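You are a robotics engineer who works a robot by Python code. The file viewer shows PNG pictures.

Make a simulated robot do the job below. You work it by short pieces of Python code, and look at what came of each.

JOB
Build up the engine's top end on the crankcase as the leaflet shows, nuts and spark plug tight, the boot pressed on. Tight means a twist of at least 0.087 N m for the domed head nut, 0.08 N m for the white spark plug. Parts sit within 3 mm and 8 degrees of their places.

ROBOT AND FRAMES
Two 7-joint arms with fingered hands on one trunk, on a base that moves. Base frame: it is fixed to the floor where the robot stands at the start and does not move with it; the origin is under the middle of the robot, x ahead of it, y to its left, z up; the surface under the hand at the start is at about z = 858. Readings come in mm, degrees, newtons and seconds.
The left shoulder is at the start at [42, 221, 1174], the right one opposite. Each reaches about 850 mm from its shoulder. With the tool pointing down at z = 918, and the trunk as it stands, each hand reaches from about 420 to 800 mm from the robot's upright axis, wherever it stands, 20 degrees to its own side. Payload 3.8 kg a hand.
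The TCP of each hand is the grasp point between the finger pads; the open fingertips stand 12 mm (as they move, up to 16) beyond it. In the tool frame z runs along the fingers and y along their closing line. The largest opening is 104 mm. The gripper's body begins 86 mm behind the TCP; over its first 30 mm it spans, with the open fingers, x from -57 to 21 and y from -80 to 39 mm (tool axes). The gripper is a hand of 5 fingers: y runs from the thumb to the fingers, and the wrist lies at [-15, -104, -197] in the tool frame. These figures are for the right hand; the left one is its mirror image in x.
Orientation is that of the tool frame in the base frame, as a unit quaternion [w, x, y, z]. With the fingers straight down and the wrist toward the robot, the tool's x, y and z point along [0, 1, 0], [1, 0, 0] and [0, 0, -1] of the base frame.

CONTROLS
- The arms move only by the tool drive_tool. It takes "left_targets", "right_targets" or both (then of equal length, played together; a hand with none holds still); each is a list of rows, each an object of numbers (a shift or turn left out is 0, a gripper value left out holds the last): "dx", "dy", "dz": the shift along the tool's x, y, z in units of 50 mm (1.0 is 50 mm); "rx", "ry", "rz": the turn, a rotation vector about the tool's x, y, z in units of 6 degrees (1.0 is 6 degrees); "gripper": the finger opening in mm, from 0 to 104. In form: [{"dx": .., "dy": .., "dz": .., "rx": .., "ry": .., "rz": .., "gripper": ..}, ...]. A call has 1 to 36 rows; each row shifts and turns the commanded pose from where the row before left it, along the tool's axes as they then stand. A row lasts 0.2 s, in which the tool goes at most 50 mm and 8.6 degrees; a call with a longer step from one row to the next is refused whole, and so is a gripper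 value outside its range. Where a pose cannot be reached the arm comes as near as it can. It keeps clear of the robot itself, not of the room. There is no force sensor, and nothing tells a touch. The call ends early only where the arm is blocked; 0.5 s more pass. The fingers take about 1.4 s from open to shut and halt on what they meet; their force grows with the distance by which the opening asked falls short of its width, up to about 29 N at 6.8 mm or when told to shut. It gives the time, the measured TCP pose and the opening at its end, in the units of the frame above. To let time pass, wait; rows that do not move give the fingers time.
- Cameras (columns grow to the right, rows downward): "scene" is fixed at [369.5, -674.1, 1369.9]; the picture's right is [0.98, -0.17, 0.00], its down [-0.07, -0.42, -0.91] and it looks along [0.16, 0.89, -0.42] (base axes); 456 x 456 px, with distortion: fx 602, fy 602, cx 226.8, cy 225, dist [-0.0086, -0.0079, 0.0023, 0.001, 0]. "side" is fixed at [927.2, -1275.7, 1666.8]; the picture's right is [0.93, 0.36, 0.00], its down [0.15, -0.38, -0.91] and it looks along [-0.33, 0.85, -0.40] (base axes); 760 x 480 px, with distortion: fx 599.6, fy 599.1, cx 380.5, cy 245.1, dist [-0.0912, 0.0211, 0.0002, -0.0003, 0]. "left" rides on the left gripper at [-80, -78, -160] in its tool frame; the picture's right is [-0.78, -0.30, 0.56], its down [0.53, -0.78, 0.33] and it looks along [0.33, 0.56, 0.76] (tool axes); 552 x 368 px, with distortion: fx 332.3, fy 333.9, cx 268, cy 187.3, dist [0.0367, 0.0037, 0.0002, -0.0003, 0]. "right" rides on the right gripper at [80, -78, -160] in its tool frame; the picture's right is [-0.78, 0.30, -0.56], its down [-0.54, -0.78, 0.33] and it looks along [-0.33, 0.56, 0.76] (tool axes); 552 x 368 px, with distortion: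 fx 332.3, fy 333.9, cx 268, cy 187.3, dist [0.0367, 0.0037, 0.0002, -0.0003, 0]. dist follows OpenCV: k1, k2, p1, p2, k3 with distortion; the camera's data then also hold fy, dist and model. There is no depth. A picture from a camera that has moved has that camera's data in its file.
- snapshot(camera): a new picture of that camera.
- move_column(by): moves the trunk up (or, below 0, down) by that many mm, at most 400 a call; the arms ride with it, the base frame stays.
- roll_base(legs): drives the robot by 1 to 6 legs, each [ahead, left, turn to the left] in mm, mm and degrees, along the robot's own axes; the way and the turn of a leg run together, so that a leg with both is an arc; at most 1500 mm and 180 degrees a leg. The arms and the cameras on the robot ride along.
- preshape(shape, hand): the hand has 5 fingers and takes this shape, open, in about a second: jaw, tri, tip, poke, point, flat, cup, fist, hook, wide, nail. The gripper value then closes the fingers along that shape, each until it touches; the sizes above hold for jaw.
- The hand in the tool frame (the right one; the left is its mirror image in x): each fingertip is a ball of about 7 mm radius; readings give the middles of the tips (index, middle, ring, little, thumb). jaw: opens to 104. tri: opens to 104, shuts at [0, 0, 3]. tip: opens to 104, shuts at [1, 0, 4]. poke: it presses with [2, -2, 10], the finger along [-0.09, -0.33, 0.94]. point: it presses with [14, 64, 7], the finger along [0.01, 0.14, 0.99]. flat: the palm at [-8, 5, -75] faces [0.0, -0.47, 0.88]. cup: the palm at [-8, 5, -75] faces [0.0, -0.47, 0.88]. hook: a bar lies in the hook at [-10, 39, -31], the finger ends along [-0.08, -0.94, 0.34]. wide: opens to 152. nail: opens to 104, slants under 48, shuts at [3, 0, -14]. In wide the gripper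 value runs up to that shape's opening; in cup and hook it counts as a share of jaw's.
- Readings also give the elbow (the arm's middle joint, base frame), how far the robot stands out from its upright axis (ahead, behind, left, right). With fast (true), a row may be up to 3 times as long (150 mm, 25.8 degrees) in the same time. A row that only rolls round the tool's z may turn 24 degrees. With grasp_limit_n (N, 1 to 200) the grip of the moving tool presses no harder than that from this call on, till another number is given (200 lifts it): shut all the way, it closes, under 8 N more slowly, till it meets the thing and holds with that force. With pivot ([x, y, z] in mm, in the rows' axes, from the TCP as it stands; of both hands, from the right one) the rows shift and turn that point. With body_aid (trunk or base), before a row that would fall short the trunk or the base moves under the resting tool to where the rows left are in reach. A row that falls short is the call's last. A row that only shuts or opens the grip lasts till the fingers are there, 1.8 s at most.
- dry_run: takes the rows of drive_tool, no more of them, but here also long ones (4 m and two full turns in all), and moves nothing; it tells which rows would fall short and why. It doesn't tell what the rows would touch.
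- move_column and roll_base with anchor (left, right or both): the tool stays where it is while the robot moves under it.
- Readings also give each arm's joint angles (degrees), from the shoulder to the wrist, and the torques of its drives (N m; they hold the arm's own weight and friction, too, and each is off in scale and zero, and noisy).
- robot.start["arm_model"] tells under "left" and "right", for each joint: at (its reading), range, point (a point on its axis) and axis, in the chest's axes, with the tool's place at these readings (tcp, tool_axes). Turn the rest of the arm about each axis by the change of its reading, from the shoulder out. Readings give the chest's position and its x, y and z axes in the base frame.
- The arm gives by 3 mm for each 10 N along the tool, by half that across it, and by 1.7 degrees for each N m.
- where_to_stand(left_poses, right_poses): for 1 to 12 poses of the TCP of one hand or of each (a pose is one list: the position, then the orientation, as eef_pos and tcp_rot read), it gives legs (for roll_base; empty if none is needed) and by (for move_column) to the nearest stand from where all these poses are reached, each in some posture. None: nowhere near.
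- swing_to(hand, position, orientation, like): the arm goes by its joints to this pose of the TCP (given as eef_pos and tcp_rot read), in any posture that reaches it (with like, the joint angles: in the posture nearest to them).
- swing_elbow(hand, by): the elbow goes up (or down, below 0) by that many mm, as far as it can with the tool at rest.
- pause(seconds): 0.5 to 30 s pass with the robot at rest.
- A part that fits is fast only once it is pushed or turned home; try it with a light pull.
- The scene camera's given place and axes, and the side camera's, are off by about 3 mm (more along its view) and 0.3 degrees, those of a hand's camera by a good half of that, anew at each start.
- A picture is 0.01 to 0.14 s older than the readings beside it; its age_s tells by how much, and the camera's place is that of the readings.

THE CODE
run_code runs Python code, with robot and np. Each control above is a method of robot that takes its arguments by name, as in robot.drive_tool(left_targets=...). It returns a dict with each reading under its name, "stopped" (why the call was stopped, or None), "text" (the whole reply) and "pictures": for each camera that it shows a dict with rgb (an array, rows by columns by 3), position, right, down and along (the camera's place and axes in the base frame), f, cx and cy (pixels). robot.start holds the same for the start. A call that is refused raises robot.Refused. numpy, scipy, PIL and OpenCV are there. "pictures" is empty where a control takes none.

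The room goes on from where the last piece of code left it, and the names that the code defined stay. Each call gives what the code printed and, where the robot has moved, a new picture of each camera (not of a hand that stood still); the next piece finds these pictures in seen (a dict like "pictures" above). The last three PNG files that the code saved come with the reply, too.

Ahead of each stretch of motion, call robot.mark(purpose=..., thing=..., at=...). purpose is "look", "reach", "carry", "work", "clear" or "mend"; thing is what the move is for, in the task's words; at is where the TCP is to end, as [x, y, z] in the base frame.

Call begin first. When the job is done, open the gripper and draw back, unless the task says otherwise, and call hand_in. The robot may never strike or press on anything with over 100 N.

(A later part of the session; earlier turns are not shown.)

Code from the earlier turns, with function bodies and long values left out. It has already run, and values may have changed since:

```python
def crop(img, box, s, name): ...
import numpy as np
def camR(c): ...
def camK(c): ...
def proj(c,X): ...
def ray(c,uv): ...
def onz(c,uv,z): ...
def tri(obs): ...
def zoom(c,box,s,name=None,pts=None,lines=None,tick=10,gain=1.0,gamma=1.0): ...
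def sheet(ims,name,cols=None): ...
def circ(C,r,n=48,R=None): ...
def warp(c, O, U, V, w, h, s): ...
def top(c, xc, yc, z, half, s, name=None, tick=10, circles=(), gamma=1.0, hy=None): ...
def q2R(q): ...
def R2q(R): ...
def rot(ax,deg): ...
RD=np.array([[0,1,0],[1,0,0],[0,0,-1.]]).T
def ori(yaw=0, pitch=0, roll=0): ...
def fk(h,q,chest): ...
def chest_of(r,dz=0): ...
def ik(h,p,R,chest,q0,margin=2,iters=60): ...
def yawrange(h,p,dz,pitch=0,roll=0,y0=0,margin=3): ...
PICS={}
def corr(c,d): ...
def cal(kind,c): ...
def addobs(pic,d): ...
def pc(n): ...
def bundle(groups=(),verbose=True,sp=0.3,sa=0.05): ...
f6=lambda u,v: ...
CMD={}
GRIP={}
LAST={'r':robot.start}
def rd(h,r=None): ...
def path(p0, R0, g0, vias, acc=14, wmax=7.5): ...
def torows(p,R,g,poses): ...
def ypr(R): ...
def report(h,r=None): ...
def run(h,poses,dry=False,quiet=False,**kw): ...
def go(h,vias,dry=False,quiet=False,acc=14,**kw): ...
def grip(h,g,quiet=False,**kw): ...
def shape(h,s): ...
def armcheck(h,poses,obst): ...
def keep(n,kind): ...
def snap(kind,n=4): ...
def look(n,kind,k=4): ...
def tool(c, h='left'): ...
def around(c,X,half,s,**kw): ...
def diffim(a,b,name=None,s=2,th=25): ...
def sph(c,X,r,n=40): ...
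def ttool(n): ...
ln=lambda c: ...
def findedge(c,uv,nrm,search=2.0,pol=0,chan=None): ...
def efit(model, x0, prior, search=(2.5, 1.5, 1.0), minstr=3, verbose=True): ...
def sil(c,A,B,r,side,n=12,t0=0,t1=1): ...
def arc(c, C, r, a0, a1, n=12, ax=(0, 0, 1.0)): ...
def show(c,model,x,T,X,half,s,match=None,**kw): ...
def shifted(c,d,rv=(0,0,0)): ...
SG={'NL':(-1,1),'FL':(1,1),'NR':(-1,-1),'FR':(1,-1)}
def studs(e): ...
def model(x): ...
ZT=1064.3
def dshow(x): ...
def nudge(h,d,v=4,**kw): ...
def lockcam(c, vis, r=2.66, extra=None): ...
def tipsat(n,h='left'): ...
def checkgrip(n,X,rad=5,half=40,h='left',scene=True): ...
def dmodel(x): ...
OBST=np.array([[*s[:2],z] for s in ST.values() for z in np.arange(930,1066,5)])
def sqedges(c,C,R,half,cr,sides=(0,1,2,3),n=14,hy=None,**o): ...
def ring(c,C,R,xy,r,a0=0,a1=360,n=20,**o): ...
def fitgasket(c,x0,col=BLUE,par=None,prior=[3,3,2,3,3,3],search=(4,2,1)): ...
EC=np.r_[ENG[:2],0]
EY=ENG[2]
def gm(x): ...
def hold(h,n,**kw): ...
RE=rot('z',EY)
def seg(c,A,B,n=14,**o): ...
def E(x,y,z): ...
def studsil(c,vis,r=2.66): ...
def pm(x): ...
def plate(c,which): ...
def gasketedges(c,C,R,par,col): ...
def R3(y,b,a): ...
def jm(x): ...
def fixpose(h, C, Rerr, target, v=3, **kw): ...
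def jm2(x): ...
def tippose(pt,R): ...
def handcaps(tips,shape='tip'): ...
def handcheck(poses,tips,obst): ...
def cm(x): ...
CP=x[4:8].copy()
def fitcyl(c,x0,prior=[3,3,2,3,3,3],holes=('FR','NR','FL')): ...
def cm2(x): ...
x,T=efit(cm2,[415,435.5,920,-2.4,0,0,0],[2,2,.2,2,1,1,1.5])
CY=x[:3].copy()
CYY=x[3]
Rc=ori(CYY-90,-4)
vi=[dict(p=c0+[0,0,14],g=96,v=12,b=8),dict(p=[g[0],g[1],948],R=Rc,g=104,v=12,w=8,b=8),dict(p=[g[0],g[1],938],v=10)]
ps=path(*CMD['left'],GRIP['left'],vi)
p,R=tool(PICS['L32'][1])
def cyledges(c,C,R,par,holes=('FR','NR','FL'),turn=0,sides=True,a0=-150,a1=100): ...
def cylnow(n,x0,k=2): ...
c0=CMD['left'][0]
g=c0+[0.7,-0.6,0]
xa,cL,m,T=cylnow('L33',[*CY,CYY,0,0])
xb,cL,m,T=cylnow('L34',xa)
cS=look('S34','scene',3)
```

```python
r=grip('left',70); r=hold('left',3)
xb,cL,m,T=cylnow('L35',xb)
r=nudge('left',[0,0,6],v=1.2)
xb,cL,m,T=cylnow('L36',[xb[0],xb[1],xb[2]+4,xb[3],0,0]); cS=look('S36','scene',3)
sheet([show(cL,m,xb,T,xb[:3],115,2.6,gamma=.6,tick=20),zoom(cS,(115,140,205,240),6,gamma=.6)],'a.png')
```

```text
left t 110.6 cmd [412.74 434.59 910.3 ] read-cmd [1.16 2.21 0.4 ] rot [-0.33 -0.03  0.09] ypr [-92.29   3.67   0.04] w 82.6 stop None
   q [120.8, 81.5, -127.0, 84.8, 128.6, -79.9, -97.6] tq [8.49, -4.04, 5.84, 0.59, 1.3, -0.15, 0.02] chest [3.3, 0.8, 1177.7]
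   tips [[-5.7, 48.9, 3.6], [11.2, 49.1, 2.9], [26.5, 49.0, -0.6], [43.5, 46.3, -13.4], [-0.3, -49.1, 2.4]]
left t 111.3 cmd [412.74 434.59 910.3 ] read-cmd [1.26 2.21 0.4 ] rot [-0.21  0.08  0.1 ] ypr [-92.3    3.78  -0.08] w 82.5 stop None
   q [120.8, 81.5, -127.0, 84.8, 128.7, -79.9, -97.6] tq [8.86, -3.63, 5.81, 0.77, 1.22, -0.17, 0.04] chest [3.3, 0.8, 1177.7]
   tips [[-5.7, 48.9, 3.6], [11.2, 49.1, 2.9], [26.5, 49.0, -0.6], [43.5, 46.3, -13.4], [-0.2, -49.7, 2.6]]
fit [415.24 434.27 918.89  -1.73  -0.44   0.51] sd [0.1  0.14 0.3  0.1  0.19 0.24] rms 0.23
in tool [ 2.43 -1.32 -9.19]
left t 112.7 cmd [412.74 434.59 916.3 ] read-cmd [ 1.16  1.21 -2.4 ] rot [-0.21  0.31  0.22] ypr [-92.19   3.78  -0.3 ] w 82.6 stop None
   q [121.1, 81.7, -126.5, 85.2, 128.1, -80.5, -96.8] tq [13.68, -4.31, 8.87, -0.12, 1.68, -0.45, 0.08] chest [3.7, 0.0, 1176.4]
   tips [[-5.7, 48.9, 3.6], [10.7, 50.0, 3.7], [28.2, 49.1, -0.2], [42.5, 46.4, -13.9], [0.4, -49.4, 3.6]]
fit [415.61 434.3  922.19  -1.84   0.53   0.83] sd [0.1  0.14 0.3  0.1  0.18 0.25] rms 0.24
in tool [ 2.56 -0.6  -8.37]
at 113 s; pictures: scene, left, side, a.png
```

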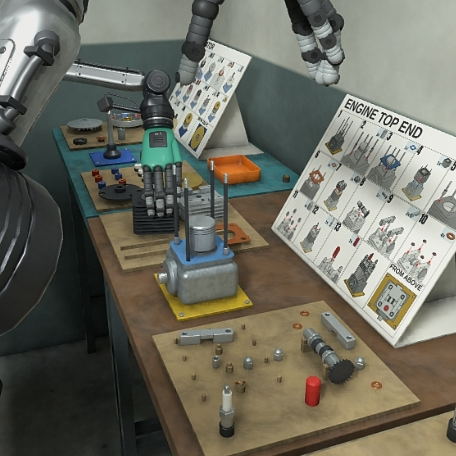

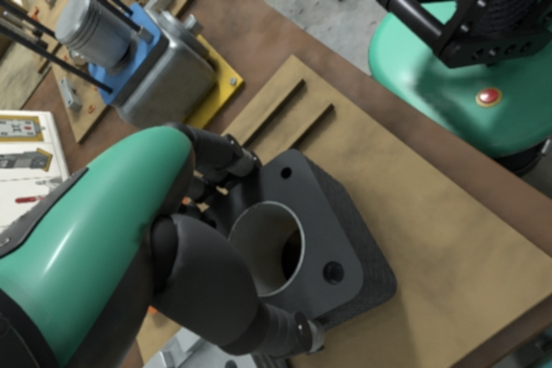

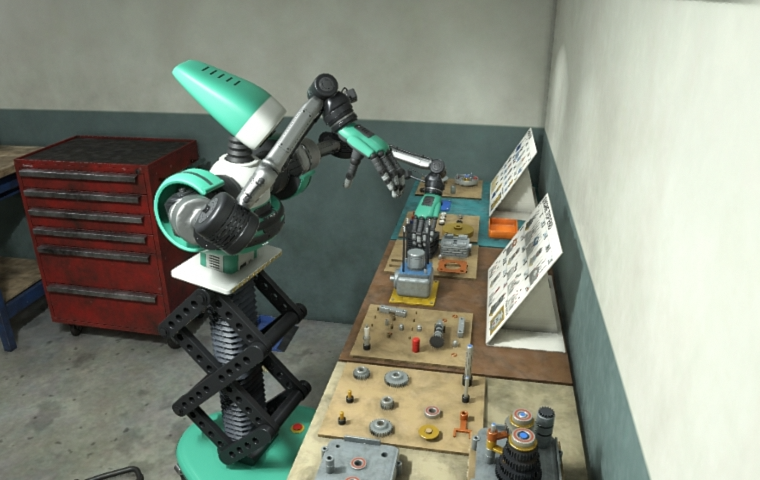

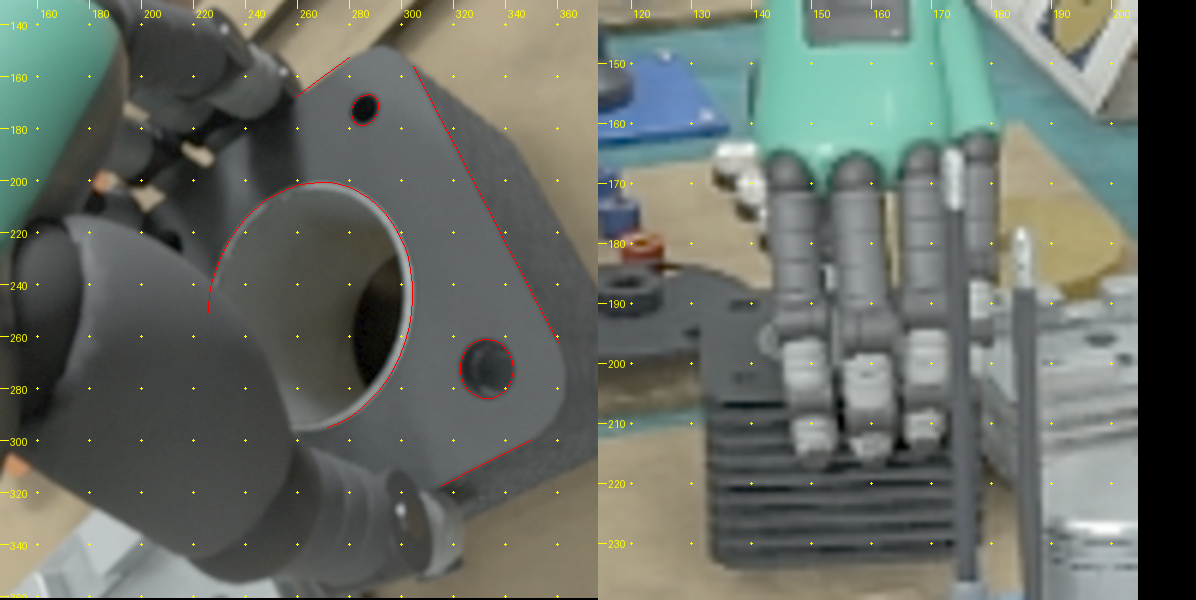

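```python
robot.mark(purpose='carry',thing='cylinder',at=[470,180,1005])
r=nudge('left',[0,0,10],v=2)
xb,cL,m,T=cylnow('L37',[xb[0],xb[1],xb[2]+10,xb[3],xb[4],xb[5]],4)
p,R=tool(PICS['L37'][1]); inh=R.T@(xb[:3]-p); Rin=R.T@R3(*xb[3:6]); print(inh)
CH=62.0
def target(Ctop,Robj=RE):
    Rt=Robj@Rin.T; return np.array(Ctop)-Rt@inh,Rt
pt,Rt=target(EC+[0,0,ZT+CH+6]); print(pt,ypr(Rt))
LOFF=p-CMD['left'][0]; dR=R@CMD['left'][1].T; print(LOFF,ypr(dR@RD))
Rt=dR.T@Rt; g=pt-LOFF; c0=CMD['left'][0]
vi=[dict(p=c0+[0,0,50],v=12,b=25),dict(p=[432,345,1140],R=Rt,v=28,b=45),dict(p=[g[0],g[1],1140],v=25,b=10),dict(p=g,v=6)]
ps=path(*CMD['left'],GRIP['left'],vi,acc=5); print(np.array([p for p,_,_ in ps]).round()[::2]); r=run('left',ps,dry=True); armcheck('left',ps,OBST)
```

```text
left t 114.8 cmd [412.74 434.59 926.3 ] read-cmd [-1.34  1.51  0.9 ] rot [-0.21  0.31  0.22] ypr [-92.19   3.78  -0.3 ] w 82.5 stop None
   q [122.4, 82.8, -125.1, 86.4, 127.1, -82.4, -95.0] tq [13.53, -3.82, 8.94, -0.08, 1.76, -0.35, 0.05] chest [3.7, 0.0, 1176.4]
   tips [[-6.6, 49.0, 4.6], [9.8, 50.4, 4.6], [26.9, 50.1, -0.4], [42.8, 45.0, -12.8], [0.4, -49.4, 3.6]]
fit [414.22 433.77 935.39  -2.45   1.23   0.94] sd [0.1  0.13 0.29 0.1  0.17 0.24] rms 0.18
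in tool [ 2.65 -0.56 -8.25]
[ 2.65 -0.56 -8.25]
[ 471.83  179.72 1123.99] [-78.97   2.92   0.97]
[-1.2  -0.73  0.84] [ 0.13  0.27 -0.13]
[[ 413.  435.  931.]
 [ 413.  435.  952.]
 [ 413.  432.  975.]
 [ 416.  419. 1005.]
 [ 422.  394. 1051.]
 [ 427.  367. 1100.]
 [ 435.  334. 1133.]
 [ 446.  289. 1140.]
 [ 458.  241. 1140.]
 [ 468.  201. 1140.]
 [ 473.  182. 1137.]
 [ 473.  180. 1127.]]
24 rows: every row is in reach
left fingertips at the last pose, as now bent (base frame): [[475.0, 132.0, 1118.0], [492.0, 135.0, 1118.0], [509.0, 138.0, 1122.0], [524.0, 145.0, 1136.0], [464.0, 230.0, 1124.0]]
{'fore': 224, 'wrist': 162, 'cam': 200, 'upper': 320} q [ 134.   57. -112.   98.  133.  -71.  -44.] e 0.0
at 115 s; pictures: scene, left, side
```

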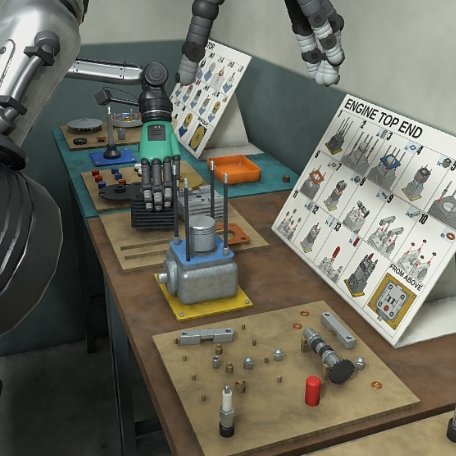

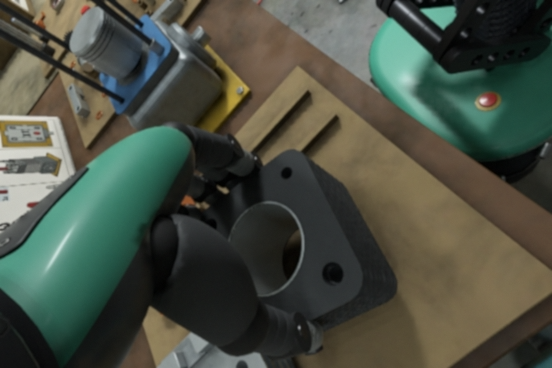

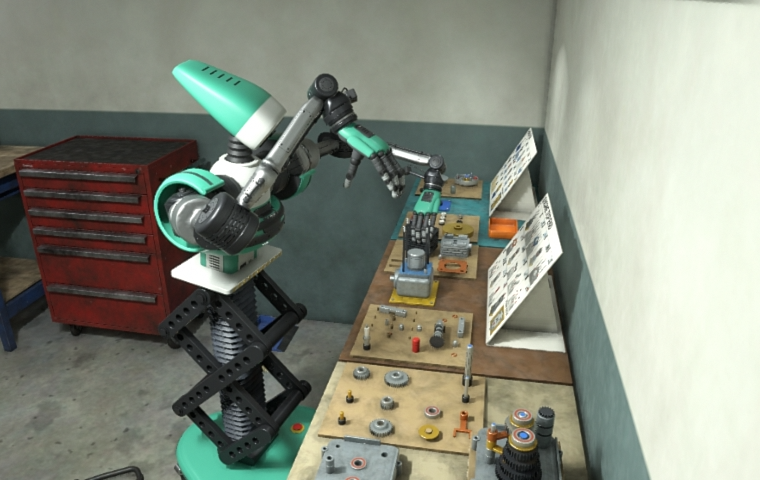

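```python
r=go('left',vi,acc=5)
cL=look('L38','left',6); cS=look('S38','scene',6); p,R=tool(PICS['L38'][1]); print(p,ypr(R))
sheet([zoom(cL,(210,130,500,368),3.3,tick=20,gamma=.7),zoom(cS,(155,95,250,200),7.5,gamma=.7)],'a.png')
```

```text
left t 120.3 cmd [ 473.04  180.44 1123.16] read-cmd [0.56 1.66 1.74] rot [0.21 0.18 0.03] ypr [-79.06   3.23   1.12] w 70.7 stop None
   q [129.4, 58.0, -106.4, 97.4, 130.0, -73.3, -42.4] tq [11.69, -1.98, 6.03, -1.39, 0.41, 0.58, -0.06] chest [3.4, -0.5, 1177.5]
   tips [[-5.3, 41.8, 4.2], [10.7, 41.6, 4.0], [26.4, 43.2, 1.3], [41.5, 39.7, -11.4], [0.4, -43.2, 3.3]]
[ 472.46  181.49 1124.47] [-78.99   3.13   1.05]
at 120 s; pictures: scene, left, side, a.png
```

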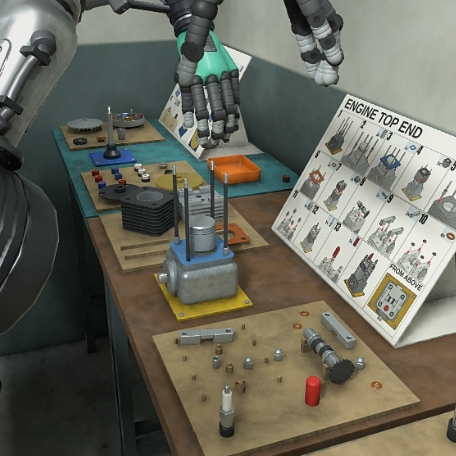

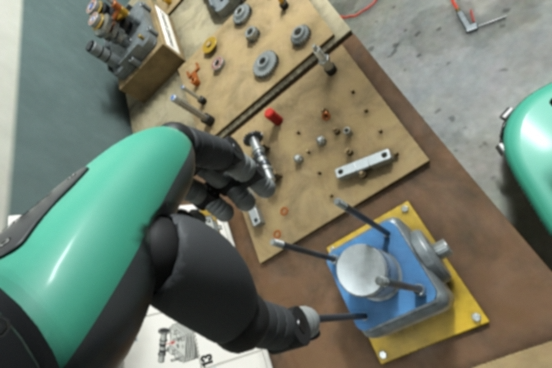

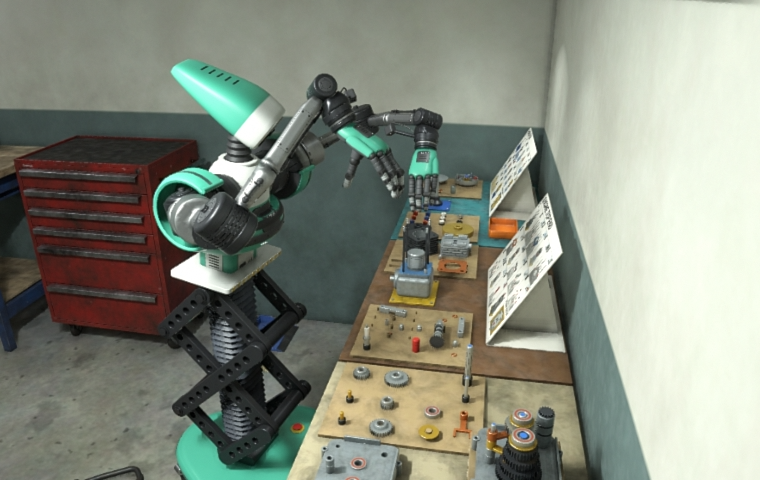

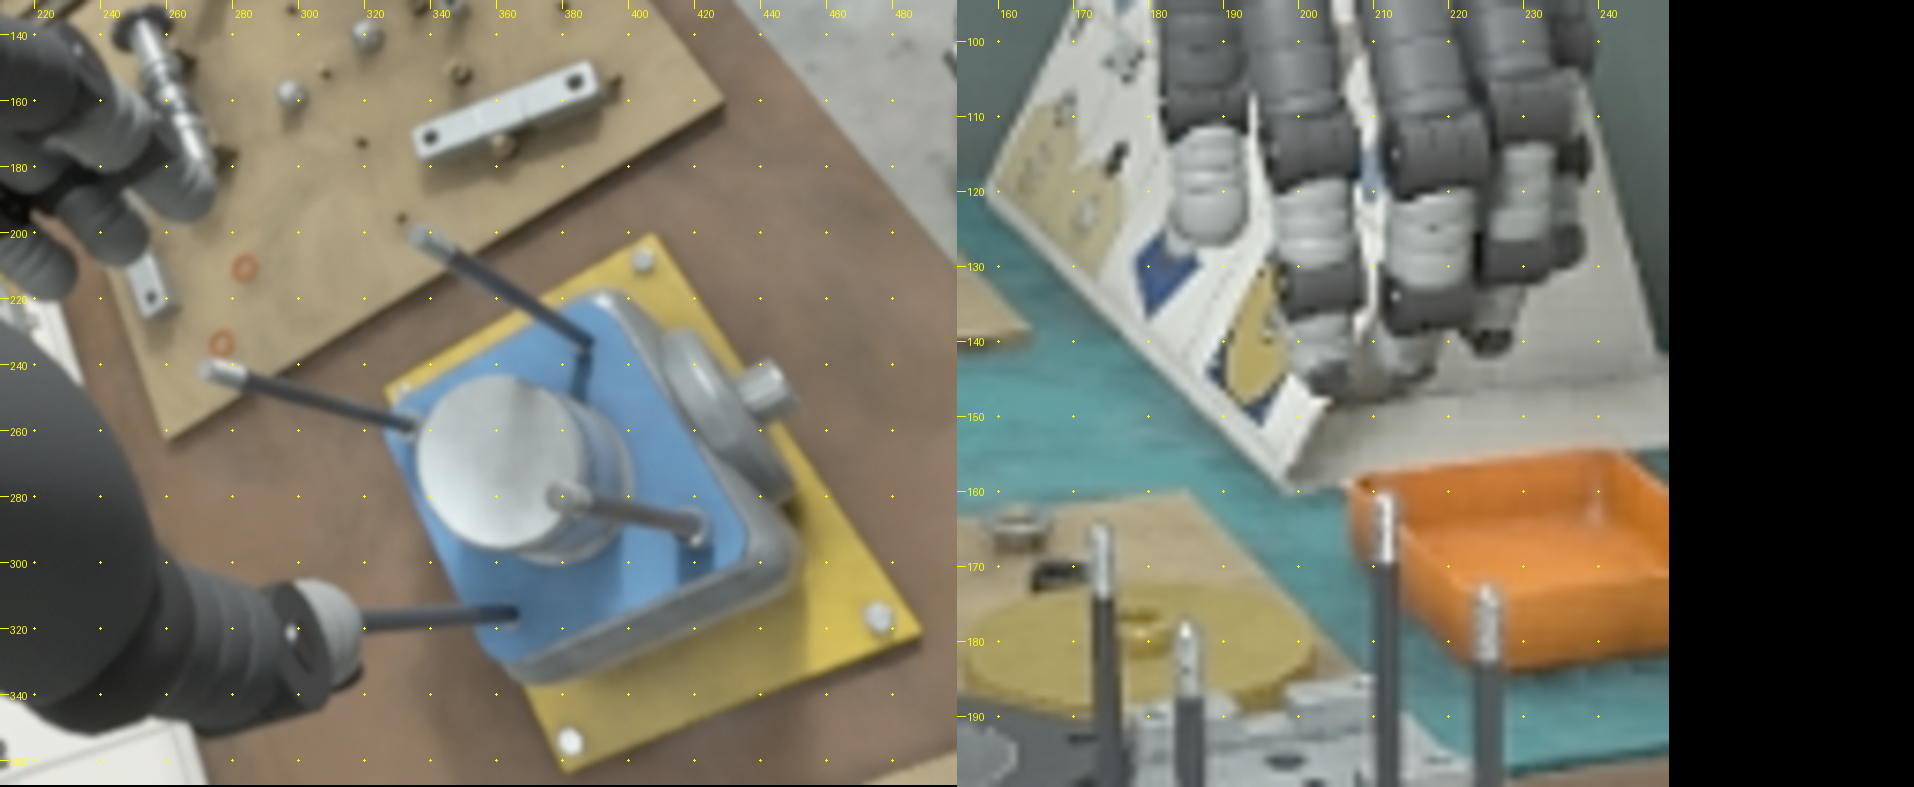

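```python
cD=look('D38','side',6)
sheet([zoom(cS,(112,175,235,262),8.5,gamma=.6),zoom(cD,(395,215,480,280),10,gamma=.7)],'a.png')
diffim(PICS['S25'][1],PICS['S38'][1],'b.png',1.6)
```

```text
at 120 s; pictures: b.png
```

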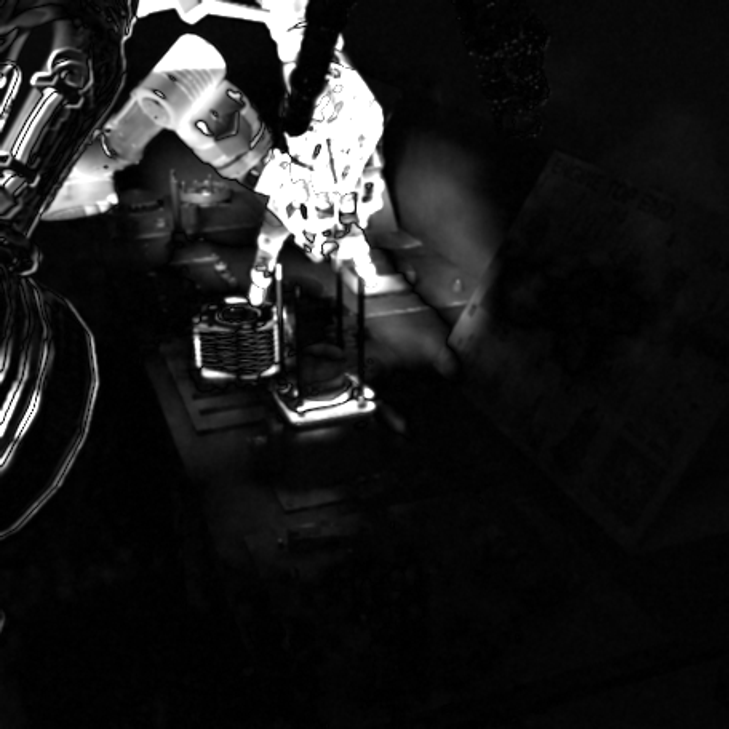

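```python
sheet([zoom(cS,(112,178,192,245),11,gamma=.55),top(cS,405,445,920,70,5.3,gamma=.55)],'c.png')
```

```text
at 120 s; pictures: c.png
```

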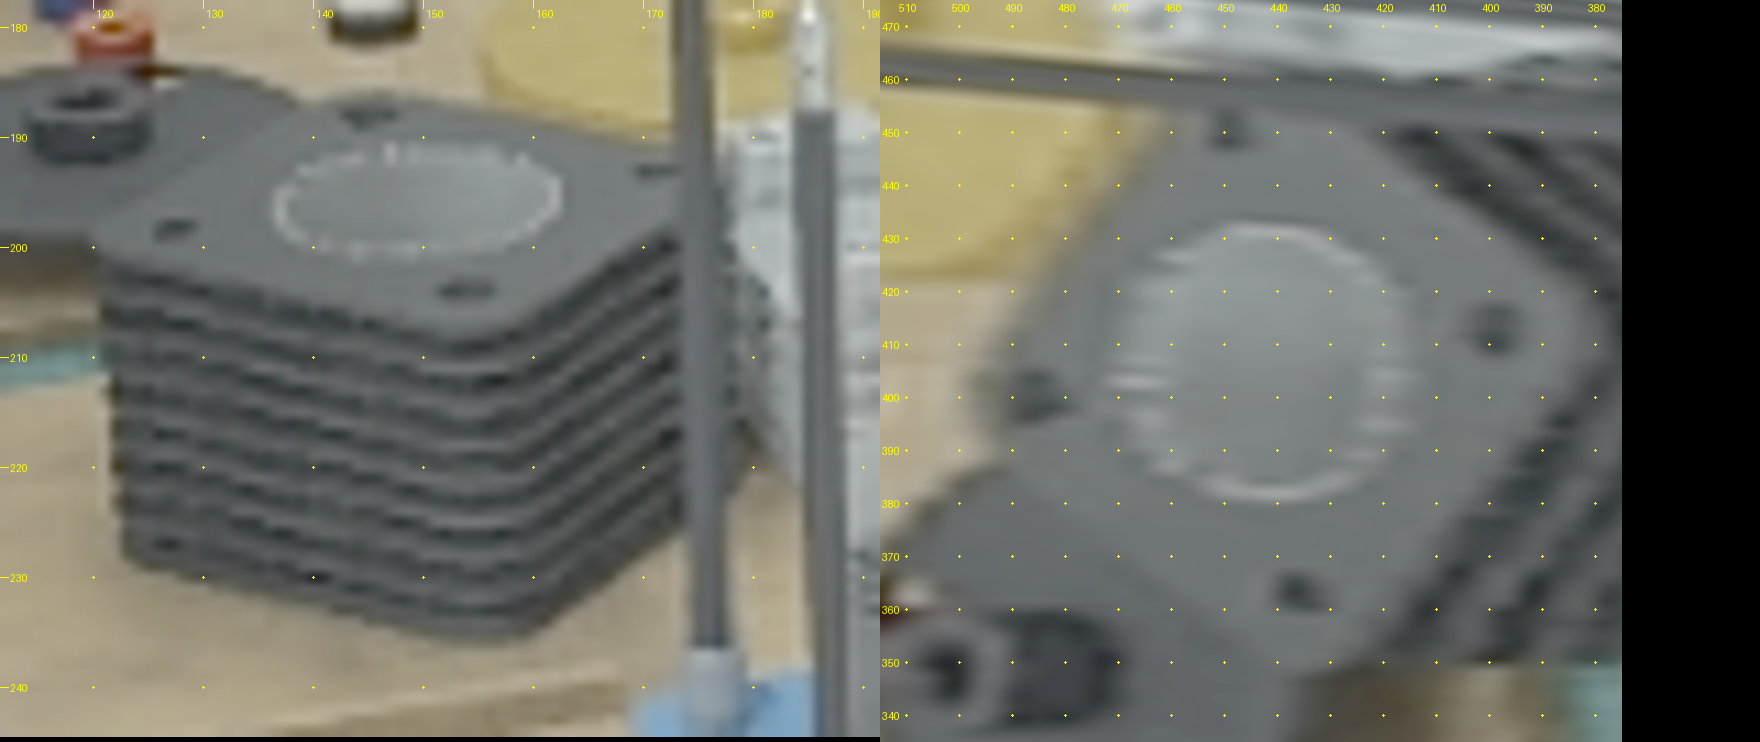

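```python
s4=open('lib4.py').read()
s4=s4.replace("G[i]+t*(G[i+1]-G[i])","G[i+1]")
i0=s4.index('def path'); i1=s4.index('def torows'); exec(s4[i0:i1]); open('lib4b.py','w').write(s4)
CY=np.array([406.5,442.5,920.]); CYY=-36.5; TH=-26
def rimpose(Ctop,yaw,th=TH,depth=17.5):
    R=ori(yaw,th); m=np.array(Ctop)+rot('z',yaw)@[35.2,0,-depth]; return m-R@[0,0,3.3],R
g,Rg=rimpose(CY,CYY); print(g)
c0=CMD['left'][0]
vi=[dict(p=[452,330,1120],R=ori(-58,-12),v=40,b=50),dict(p=g+[0,0,85],R=Rg,v=40)]
gh,Rh=rimpose(EC+[0,0,ZT+68],EY); gs,_=rimpose(EC+[0,0,993],EY)
full=vi+[dict(p=g,v=45,b=0),dict(p=[450,380,1135],R=ori(-10,TH),v=48),dict(p=gh,R=Rh,v=48),dict(p=gs,v=48)]
ps=path(*CMD['left'],GRIP['left'],full,acc=40); r=run('left',ps,dry=True); armcheck('left',ps,OBST)
```

```text
[435.96 420.7  905.47]
23 rows: every row is in reach
left fingertips at the last pose, as now bent (base frame): [[547.0, 189.0, 958.0], [544.0, 206.0, 958.0], [542.0, 222.0, 960.0], [543.0, 237.0, 973.0], [471.0, 181.0, 996.0]]
{'fore': 92, 'wrist': 27, 'cam': 74, 'upper': 275} q [ 124.   44. -121.   96.   99.  -71.   58.] e 0.0
at 120 s; pictures: scene, side
```

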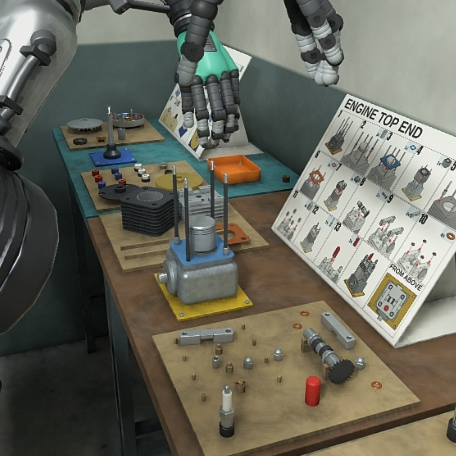

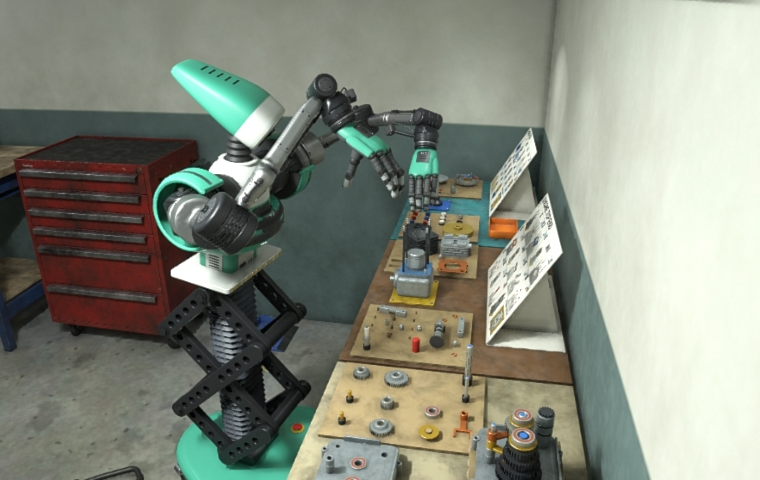

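```python
robot.mark(purpose='mend',thing='cylinder',at=g.tolist())
r=go('left',vi); r=shape('left','tri')
r=go('left',[dict(p=g+[0,0,42],g=40,v=12)]); 
cL=look('L39','left',4); cS=look('S39','scene',4); p,R=tool(PICS['L39'][1]); print(p,ypr(R))
zoom(cL,(200,150,480,368),4,'a.png',tick=20,gamma=.6,lines=[proj(cL,circ(CY,26.4))]+[proj(cL,circ(CY+rot('z',CYY)@[31*a,31*b,0],4)) for a,b in SG.values()])
```

```text
left t 122.8 cmd [435.96 420.7  990.47] read-cmd [0.44 2.5  1.53] rot [ 0.07 -0.1  -0.08] ypr [-36.52  25.96   0.13] w 70.7 stop None
   q [130.4, 79.4, -121.8, 97.3, 99.9, -80.5, -20.4] tq [10.18, -3.66, 6.45, -0.09, 0.13, 0.16, -0.02] chest [2.3, -0.2, 1179.7]
   tips [[-5.3, 41.8, 4.2], [10.7, 41.6, 4.0], [26.4, 43.2, 1.3], [41.5, 39.7, -11.4], [0.4, -43.2, 3.3]]
left t 123.7 cmd [435.96 420.7  990.47] read-cmd [0.54 1.8  0.93] rot [ 0.1  -0.22 -0.15] ypr [-36.55  25.88   0.23] w 98.9 stop None
   q [130.4, 79.4, -121.7, 97.4, 99.8, -80.6, -20.4] tq [9.72, -3.86, 6.4, -0.23, 0.15, 0.25, -0.03] chest [2.3, -0.2, 1179.7]
   tips [[-8.9, 57.5, 3.1], [8.5, 58.8, 4.1], [25.1, -7.0, -51.1], [37.6, -9.7, -55.0], [0.2, -58.6, 1.9]]
left t 125.0 cmd [435.96 420.7  947.47] read-cmd [-1.36  3.6   1.23] rot [ 0.07 -0.1  -0.08] ypr [-36.52  25.96   0.13] w 39.7 stop None
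   q [125.6, 80.3, -122.9, 98.4, 97.9, -74.9, -20.6] tq [10.09, -2.89, 6.33, 0.02, 0.16, 0.19, -0.03] chest [2.4, -0.2, 1179.7]
   tips [[-7.5, 25.9, 4.3], [9.0, 26.7, 3.2], [25.1, -5.9, -56.0], [37.9, -7.9, -62.1], [-0.2, -25.3, 2.2]]
[433.51 422.75 948.61] [-36.37  25.89   0.09]
at 125 s; pictures: scene, left, side, a.png
```

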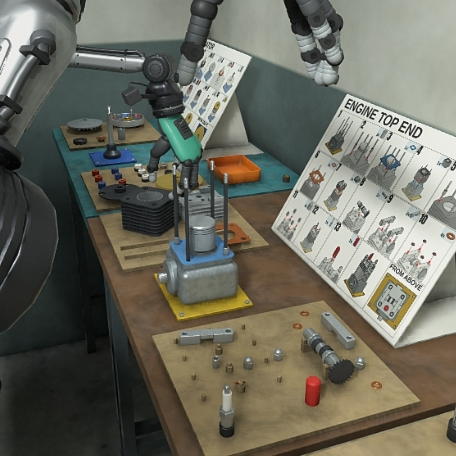

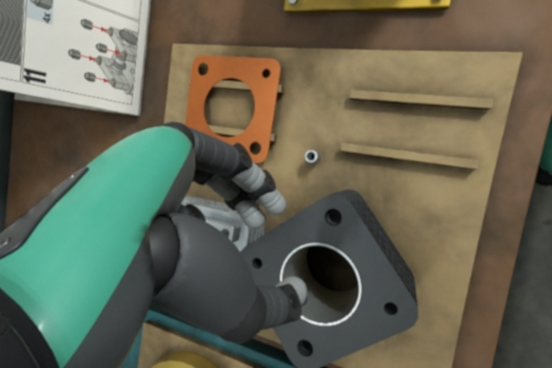

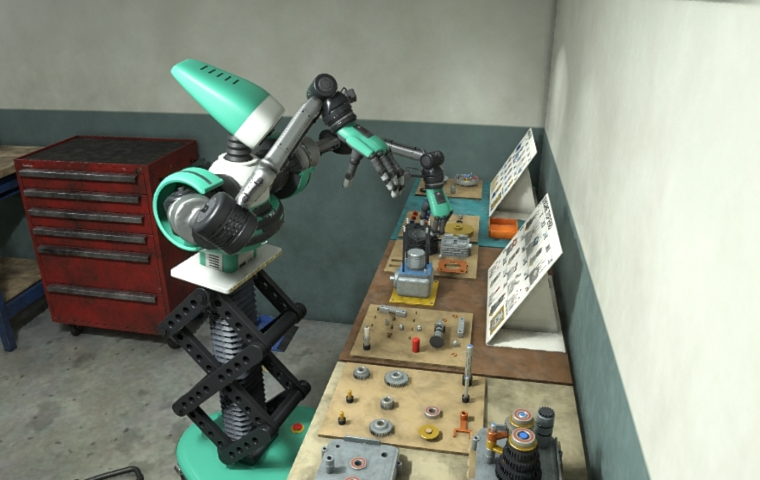

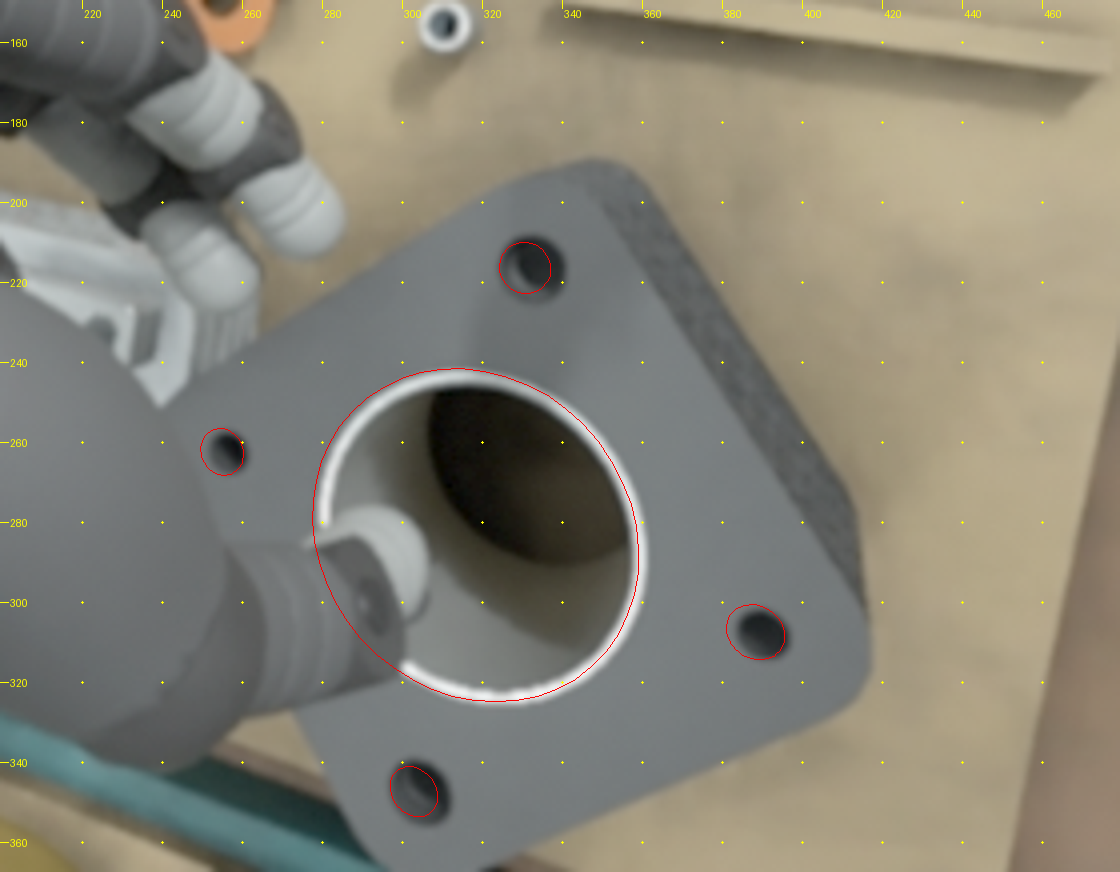

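```python
def cyl2(c,C,R,holes=('FR','NR','FL','NL')):
    h=31.06; H,rb,r1,r2=CP; o={}
    f=lambda a,b_,n=10:(c,C+np.linspace(a,b_,n)@R.T,o)
    return [ring(c,C,R,(0,0),rb,-200,0,n=36,pol=-1)]+[ring(c,C,R,(SG[k][0]*h,SG[k][1]*h),r1 if k in('FR','NL') else r2) for k in holes]+[f([H,-33,0],[H,-19,0],6),f([-H,-33,0],[-H,0,0],10),f([33,-H,0],[-33,-H,0])]
def cylnow(n,x0,k=2,holes=('FR','NR'),pri=[3,3,2,3,3,3],search=(4,2,1)):
    c=look(n,'left',k); m=lambda x: cyl2(c,x[:3],R3(*x[3:6]),holes)
    x,T=efit(m,x0,pri,search=search); p,R=tool(PICS[n][1]); print('in tool',R.T@(x[:3]-p)); return x,c,m,T
xa,cL,m,T=cylnow('L39',[*CY,CYY,0,0],3,('FR','NR','FL','NL')); p,R=tool(PICS['L39'][1])
CYY=xa[3]; gt,Rg=rimpose(xa[:3],CYY); d=gt-p; print(d)
c0=CMD['left'][0]
r=go('left',[dict(p=c0+[d[0],d[1],-12],R=ori(CYY-0.15,TH),v=10,b=5),dict(p=c0+d,v=8)])
xa,cL,m,T=cylnow('L40',xa)
r=grip('left',5); r=hold('left',5)
xb,cL,m,T=cylnow('L41',xa); cS=look('S41','scene',3)
sheet([show(cL,m,xb,T,xb[:3],115,2.8,gamma=.6,tick=20),zoom(cS,(112,140,205,245),6.2,gamma=.6)],'a.png')
```

```text
fit [405.5  442.69 918.92 -36.64  -0.29   0.28] sd [0.03 0.06 0.17 0.05 0.18 0.15] rms 0.16
in tool [ -0.63 -17.96  41.72]
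[  1.39  -1.93 -44.23]
left t 126.7 cmd [437.35 418.77 903.24] read-cmd [1.35 2.33 1.36] rot [-0.01 -0.06 -0.19] ypr [-36.97  25.95   0.03] w 37.1 stop None
   q [119.1, 78.9, -122.7, 97.5, 96.8, -68.6, -21.0] tq [9.51, -2.59, 6.02, -0.23, 0.15, 0.3, -0.05] chest [2.7, -0.3, 1177.0]
   tips [[-9.3, 26.8, 3.4], [8.9, 26.5, 3.1], [24.5, -7.4, -55.0], [36.4, -7.6, -62.3], [0.3, -27.8, 3.1]]
fit [405.93 441.61 920.93 -36.82  -0.56   1.38] sd [0.03 0.13 0.33 0.15 0.53 0.64] rms 0.22
in tool [ -0.73 -42.8    2.28]
left t 128.1 cmd [437.35 418.77 903.24] read-cmd [-0.95  2.03 -1.04] rot [-0.39 -0.55  0.02] ypr [-36.76  25.32   0.02] w 20.7 stop None
   q [119.1, 79.5, -122.7, 97.7, 96.8, -68.1, -21.2] tq [10.69, -2.91, 6.74, 0.44, 0.26, 0.6, -0.01] chest [2.4, 0.8, 1177.6]
   tips [[-8.7, 16.4, 2.9], [8.9, 16.3, 3.0], [25.2, -6.5, -60.8], [36.3, -8.1, -66.8], [-0.1, -15.8, 2.7]]
left t 129.2 cmd [437.35 418.77 903.24] read-cmd [-0.85  2.03 -1.04] rot [-0.39 -0.55  0.02] ypr [-36.76  25.32   0.02] w 20.2 stop None
   q [119.1, 79.5, -122.7, 97.8, 96.8, -68.1, -21.2] tq [10.33, -3.09, 6.7, 0.31, 0.24, 0.51, -0.01] chest [2.4, 0.8, 1177.6]
   tips [[-8.7, 16.4, 2.9], [8.9, 16.3, 3.0], [26.4, -4.7, -65.4], [37.2, -5.4, -70.7], [-0.1, -15.8, 2.7]]
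fit [407.93 441.8  921.44 -36.88   0.45   0.79] sd [0.03 0.1  0.32 0.13 0.45 0.5 ] rms 0.24
in tool [ -0.34 -39.87  -1.24]
at 129 s; pictures: scene, left, side, a.png
```

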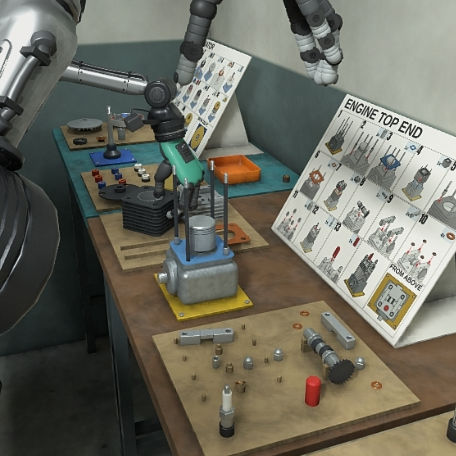

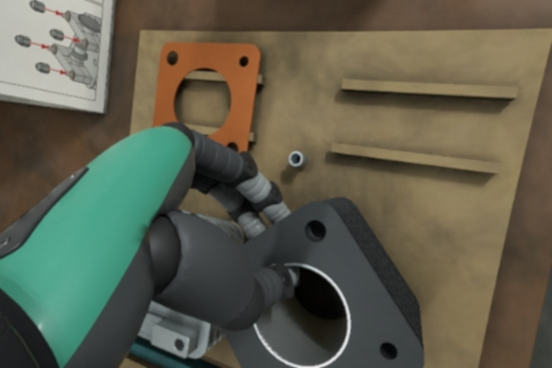

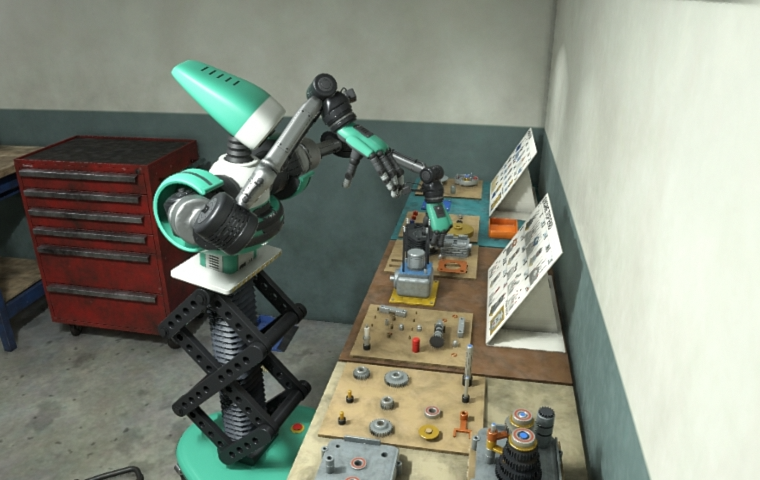

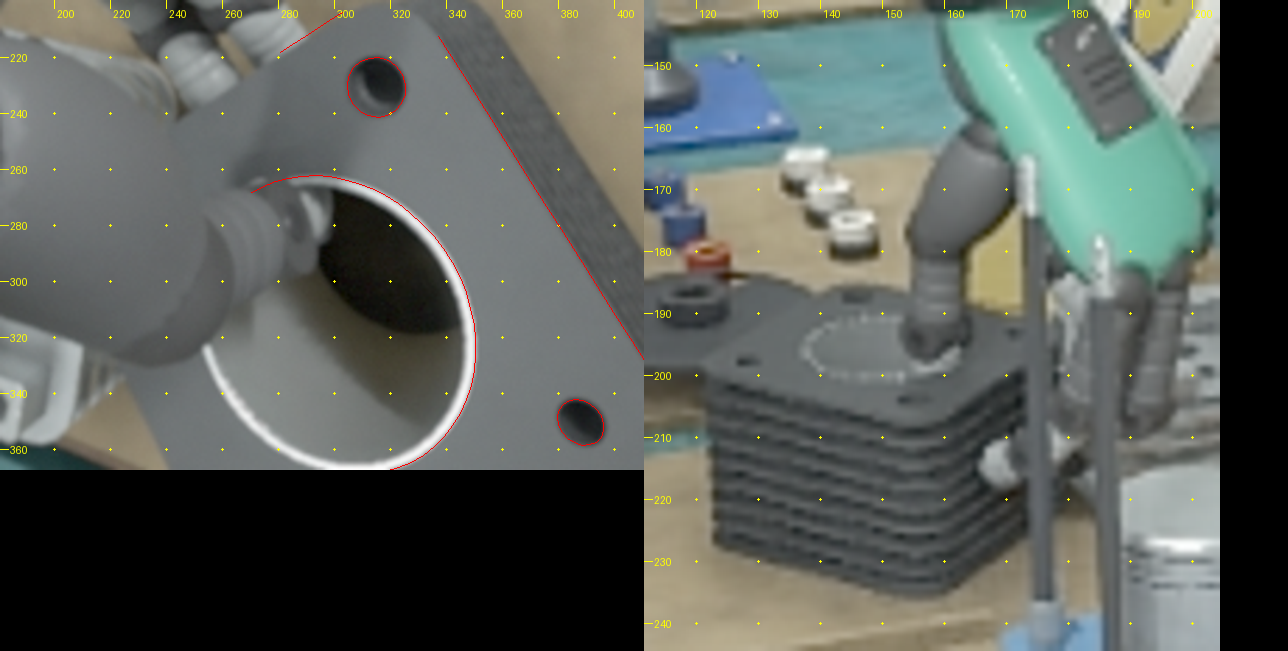

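```python
r=nudge('left',[0,0,9],v=1.5)
xb,cL,m,T=cylnow('L42',[xb[0],xb[1],xb[2]+6,xb[3],xb[4],xb[5]],3,pri=[5,5,4,3,8,4],search=(6,3,2,1)); cS=look('S42','scene',3)
sheet([show(cL,m,xb,T,xb[:3],115,2.8,gamma=.6,tick=20),zoom(cS,(112,140,205,245),6.2,gamma=.6)],'a.png')
```

```text
left t 130.8 cmd [437.35 418.77 912.24] read-cmd [-0.05  1.13 -2.94] rot [-0.52 -0.59 -0.12] ypr [-36.94  25.21  -0.07] w 19.1 stop None
   q [119.6, 80.0, -122.0, 98.3, 96.8, -69.2, -21.1] tq [14.04, -3.42, 8.88, -0.31, 0.28, -0.16, 0.0] chest [5.2, 0.3, 1176.4]
   tips [[-8.9, 17.6, 4.5], [10.2, 18.3, 3.6], [24.7, -3.8, -66.6], [37.2, -5.4, -70.7], [0.0, -15.1, 1.5]]
fit [409.51 440.96 926.06 -37.21   1.36   1.32] sd [0.03 0.1  0.33 0.13 0.44 0.49] rms 0.24
in tool [ -0.12 -38.41  -0.61]
at 131 s; pictures: scene, left, side, a.png
```

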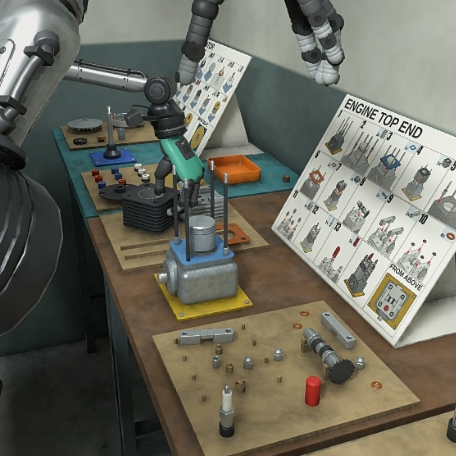

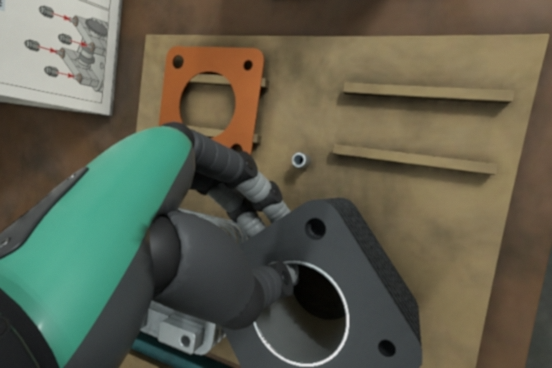

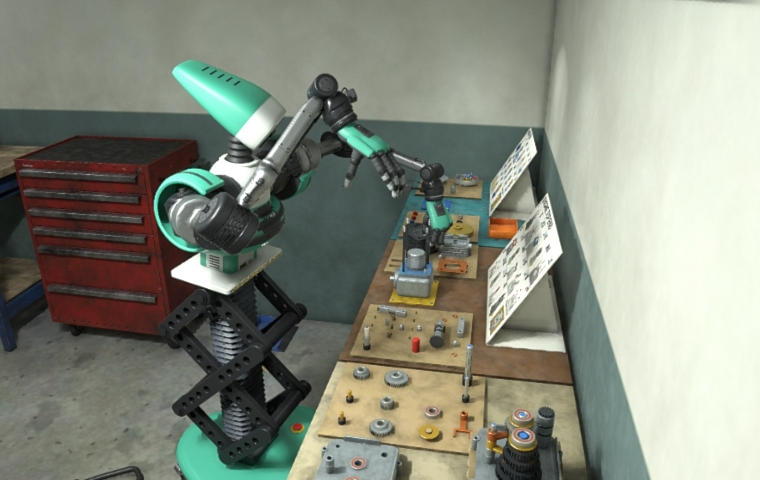

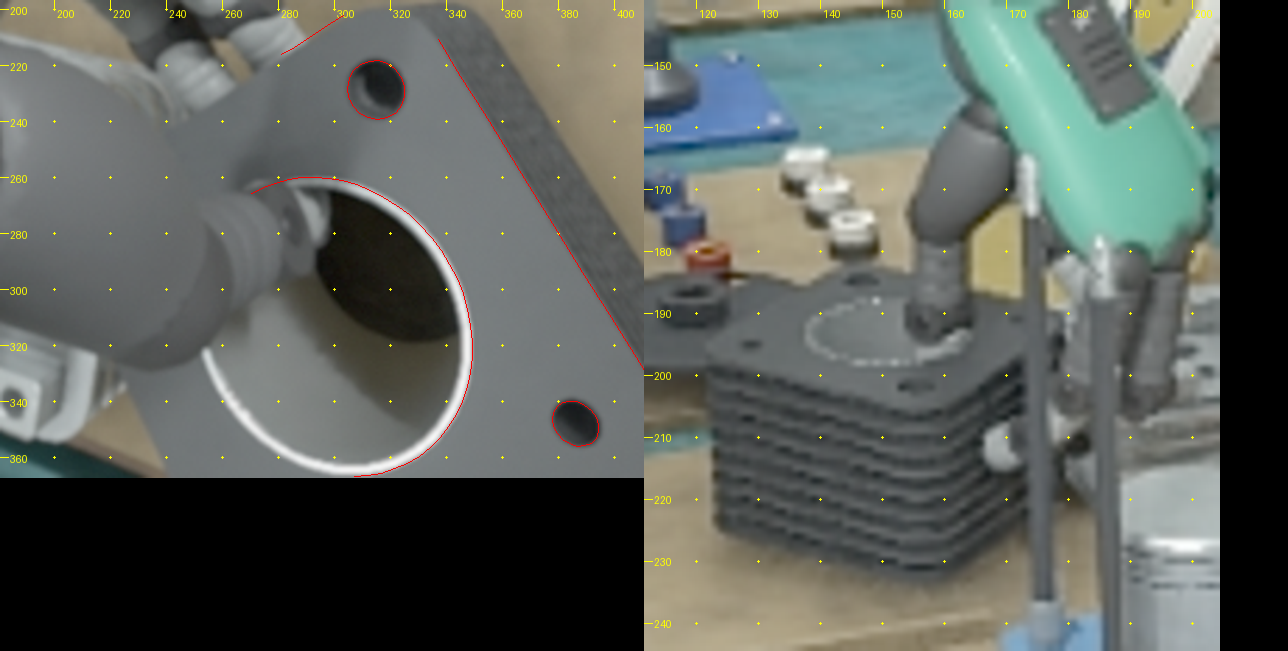

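```python
r=robot.pause(seconds=4); LAST['r']=r; report('left')
xb,cL,m,T=cylnow('L43',[xb[0],xb[1],xb[2]+2,xb[3],xb[4],xb[5]],3,pri=[5,5,4,3,8,4],search=(6,3,2,1))
r=nudge('left',[0,0,10],v=10)
xb,cL,m,T=cylnow('L44',[xb[0],xb[1],xb[2]+10,xb[3],xb[4],xb[5]],3,pri=[5,5,4,3,8,4],search=(6,3,2,1))
```

```text
left t 134.8 cmd [437.35 418.77 912.24] read-cmd [ 0.05  1.33 -3.14] rot [-0.52 -0.59 -0.12] ypr [-36.94  25.21  -0.07] w 18.5 stop None
   q [119.6, 80.0, -122.0, 98.2, 96.8, -69.2, -21.1] tq [13.98, -3.28, 8.95, -0.11, 0.21, -0.12, 0.01] chest [5.3, 0.5, 1176.4]
   tips [[-9.1, 16.3, 4.3], [10.2, 18.3, 3.6], [24.7, -3.8, -66.6], [37.2, -5.4, -70.7], [0.0, -15.1, 1.5]]
fit [409.77 441.42 925.68 -37.65   1.15   0.92] sd [0.03 0.1  0.32 0.13 0.43 0.46] rms 0.22
in tool [  0.19 -38.42  -0.54]
left t 135.8 cmd [437.35 418.77 922.24] read-cmd [0.75 2.73 0.86] rot [-0.35 -0.13 -0.03] ypr [-36.92  25.69  -0.22] w 17.4 stop None
   q [120.4, 79.8, -120.8, 98.1, 97.2, -71.7, -20.9] tq [13.62, -3.68, 8.85, 0.04, 0.13, -0.21, 0.04] chest [5.5, 0.4, 1176.4]
   tips [[-8.1, 14.9, 3.3], [9.5, 16.9, 3.1], [24.7, -3.8, -66.6], [37.2, -5.4, -70.7], [2.3, -15.1, 3.3]]
fit [410.54 442.68 938.72 -38.98   4.14   0.63] sd [0.04 0.09 0.32 0.16 0.54 0.64] rms 0.24
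in tool [  2.57 -38.89  -0.1 ]
at 136 s; pictures: scene, left, side
```

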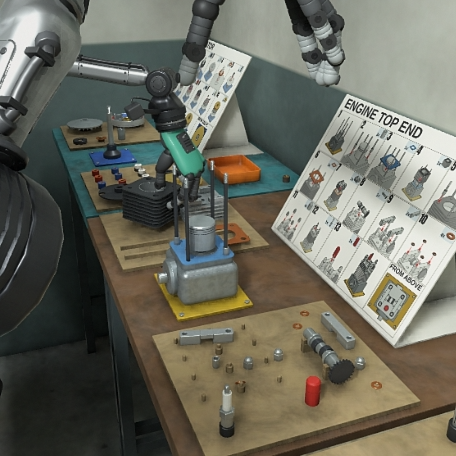

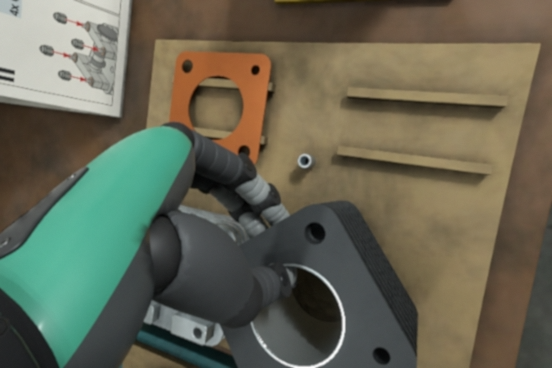

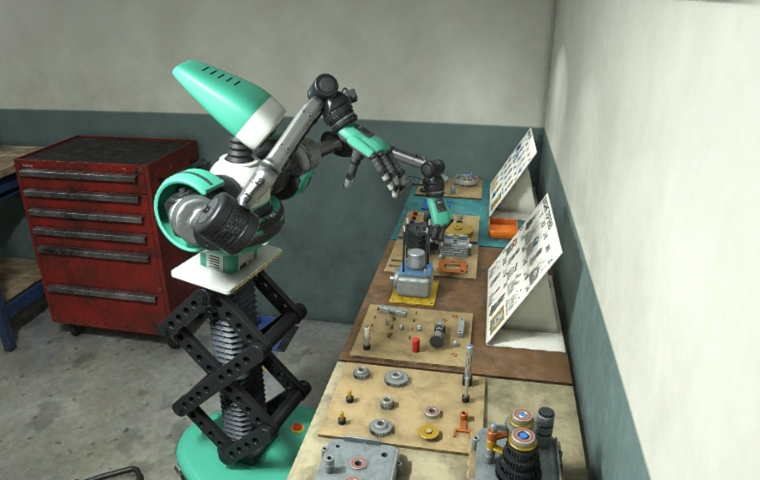

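```python
xb,cL,m,T=cylnow('L45',xb,3,pri=[5,5,4,3,8,4],search=(6,3,2,1)); cS=look('S45','scene',3)
sheet([show(cL,m,xb,T,xb[:3],115,2.8,gamma=.6,tick=20),zoom(cS,(112,135,205,245),6.2,gamma=.6)],'a.png')
sheet([zoom(PICS[n][1],(235,165,335,300),4.5,gamma=.6,tick=20) for n in ('L41','L43','L45')],'b.png')
```

```text
fit [410.53 442.67 938.84 -38.91   4.31   0.78] sd [0.04 0.09 0.31 0.17 0.56 0.63] rms 0.23
in tool [  2.55 -38.94  -0.2 ]
at 136 s; pictures: a.png, b.png
```

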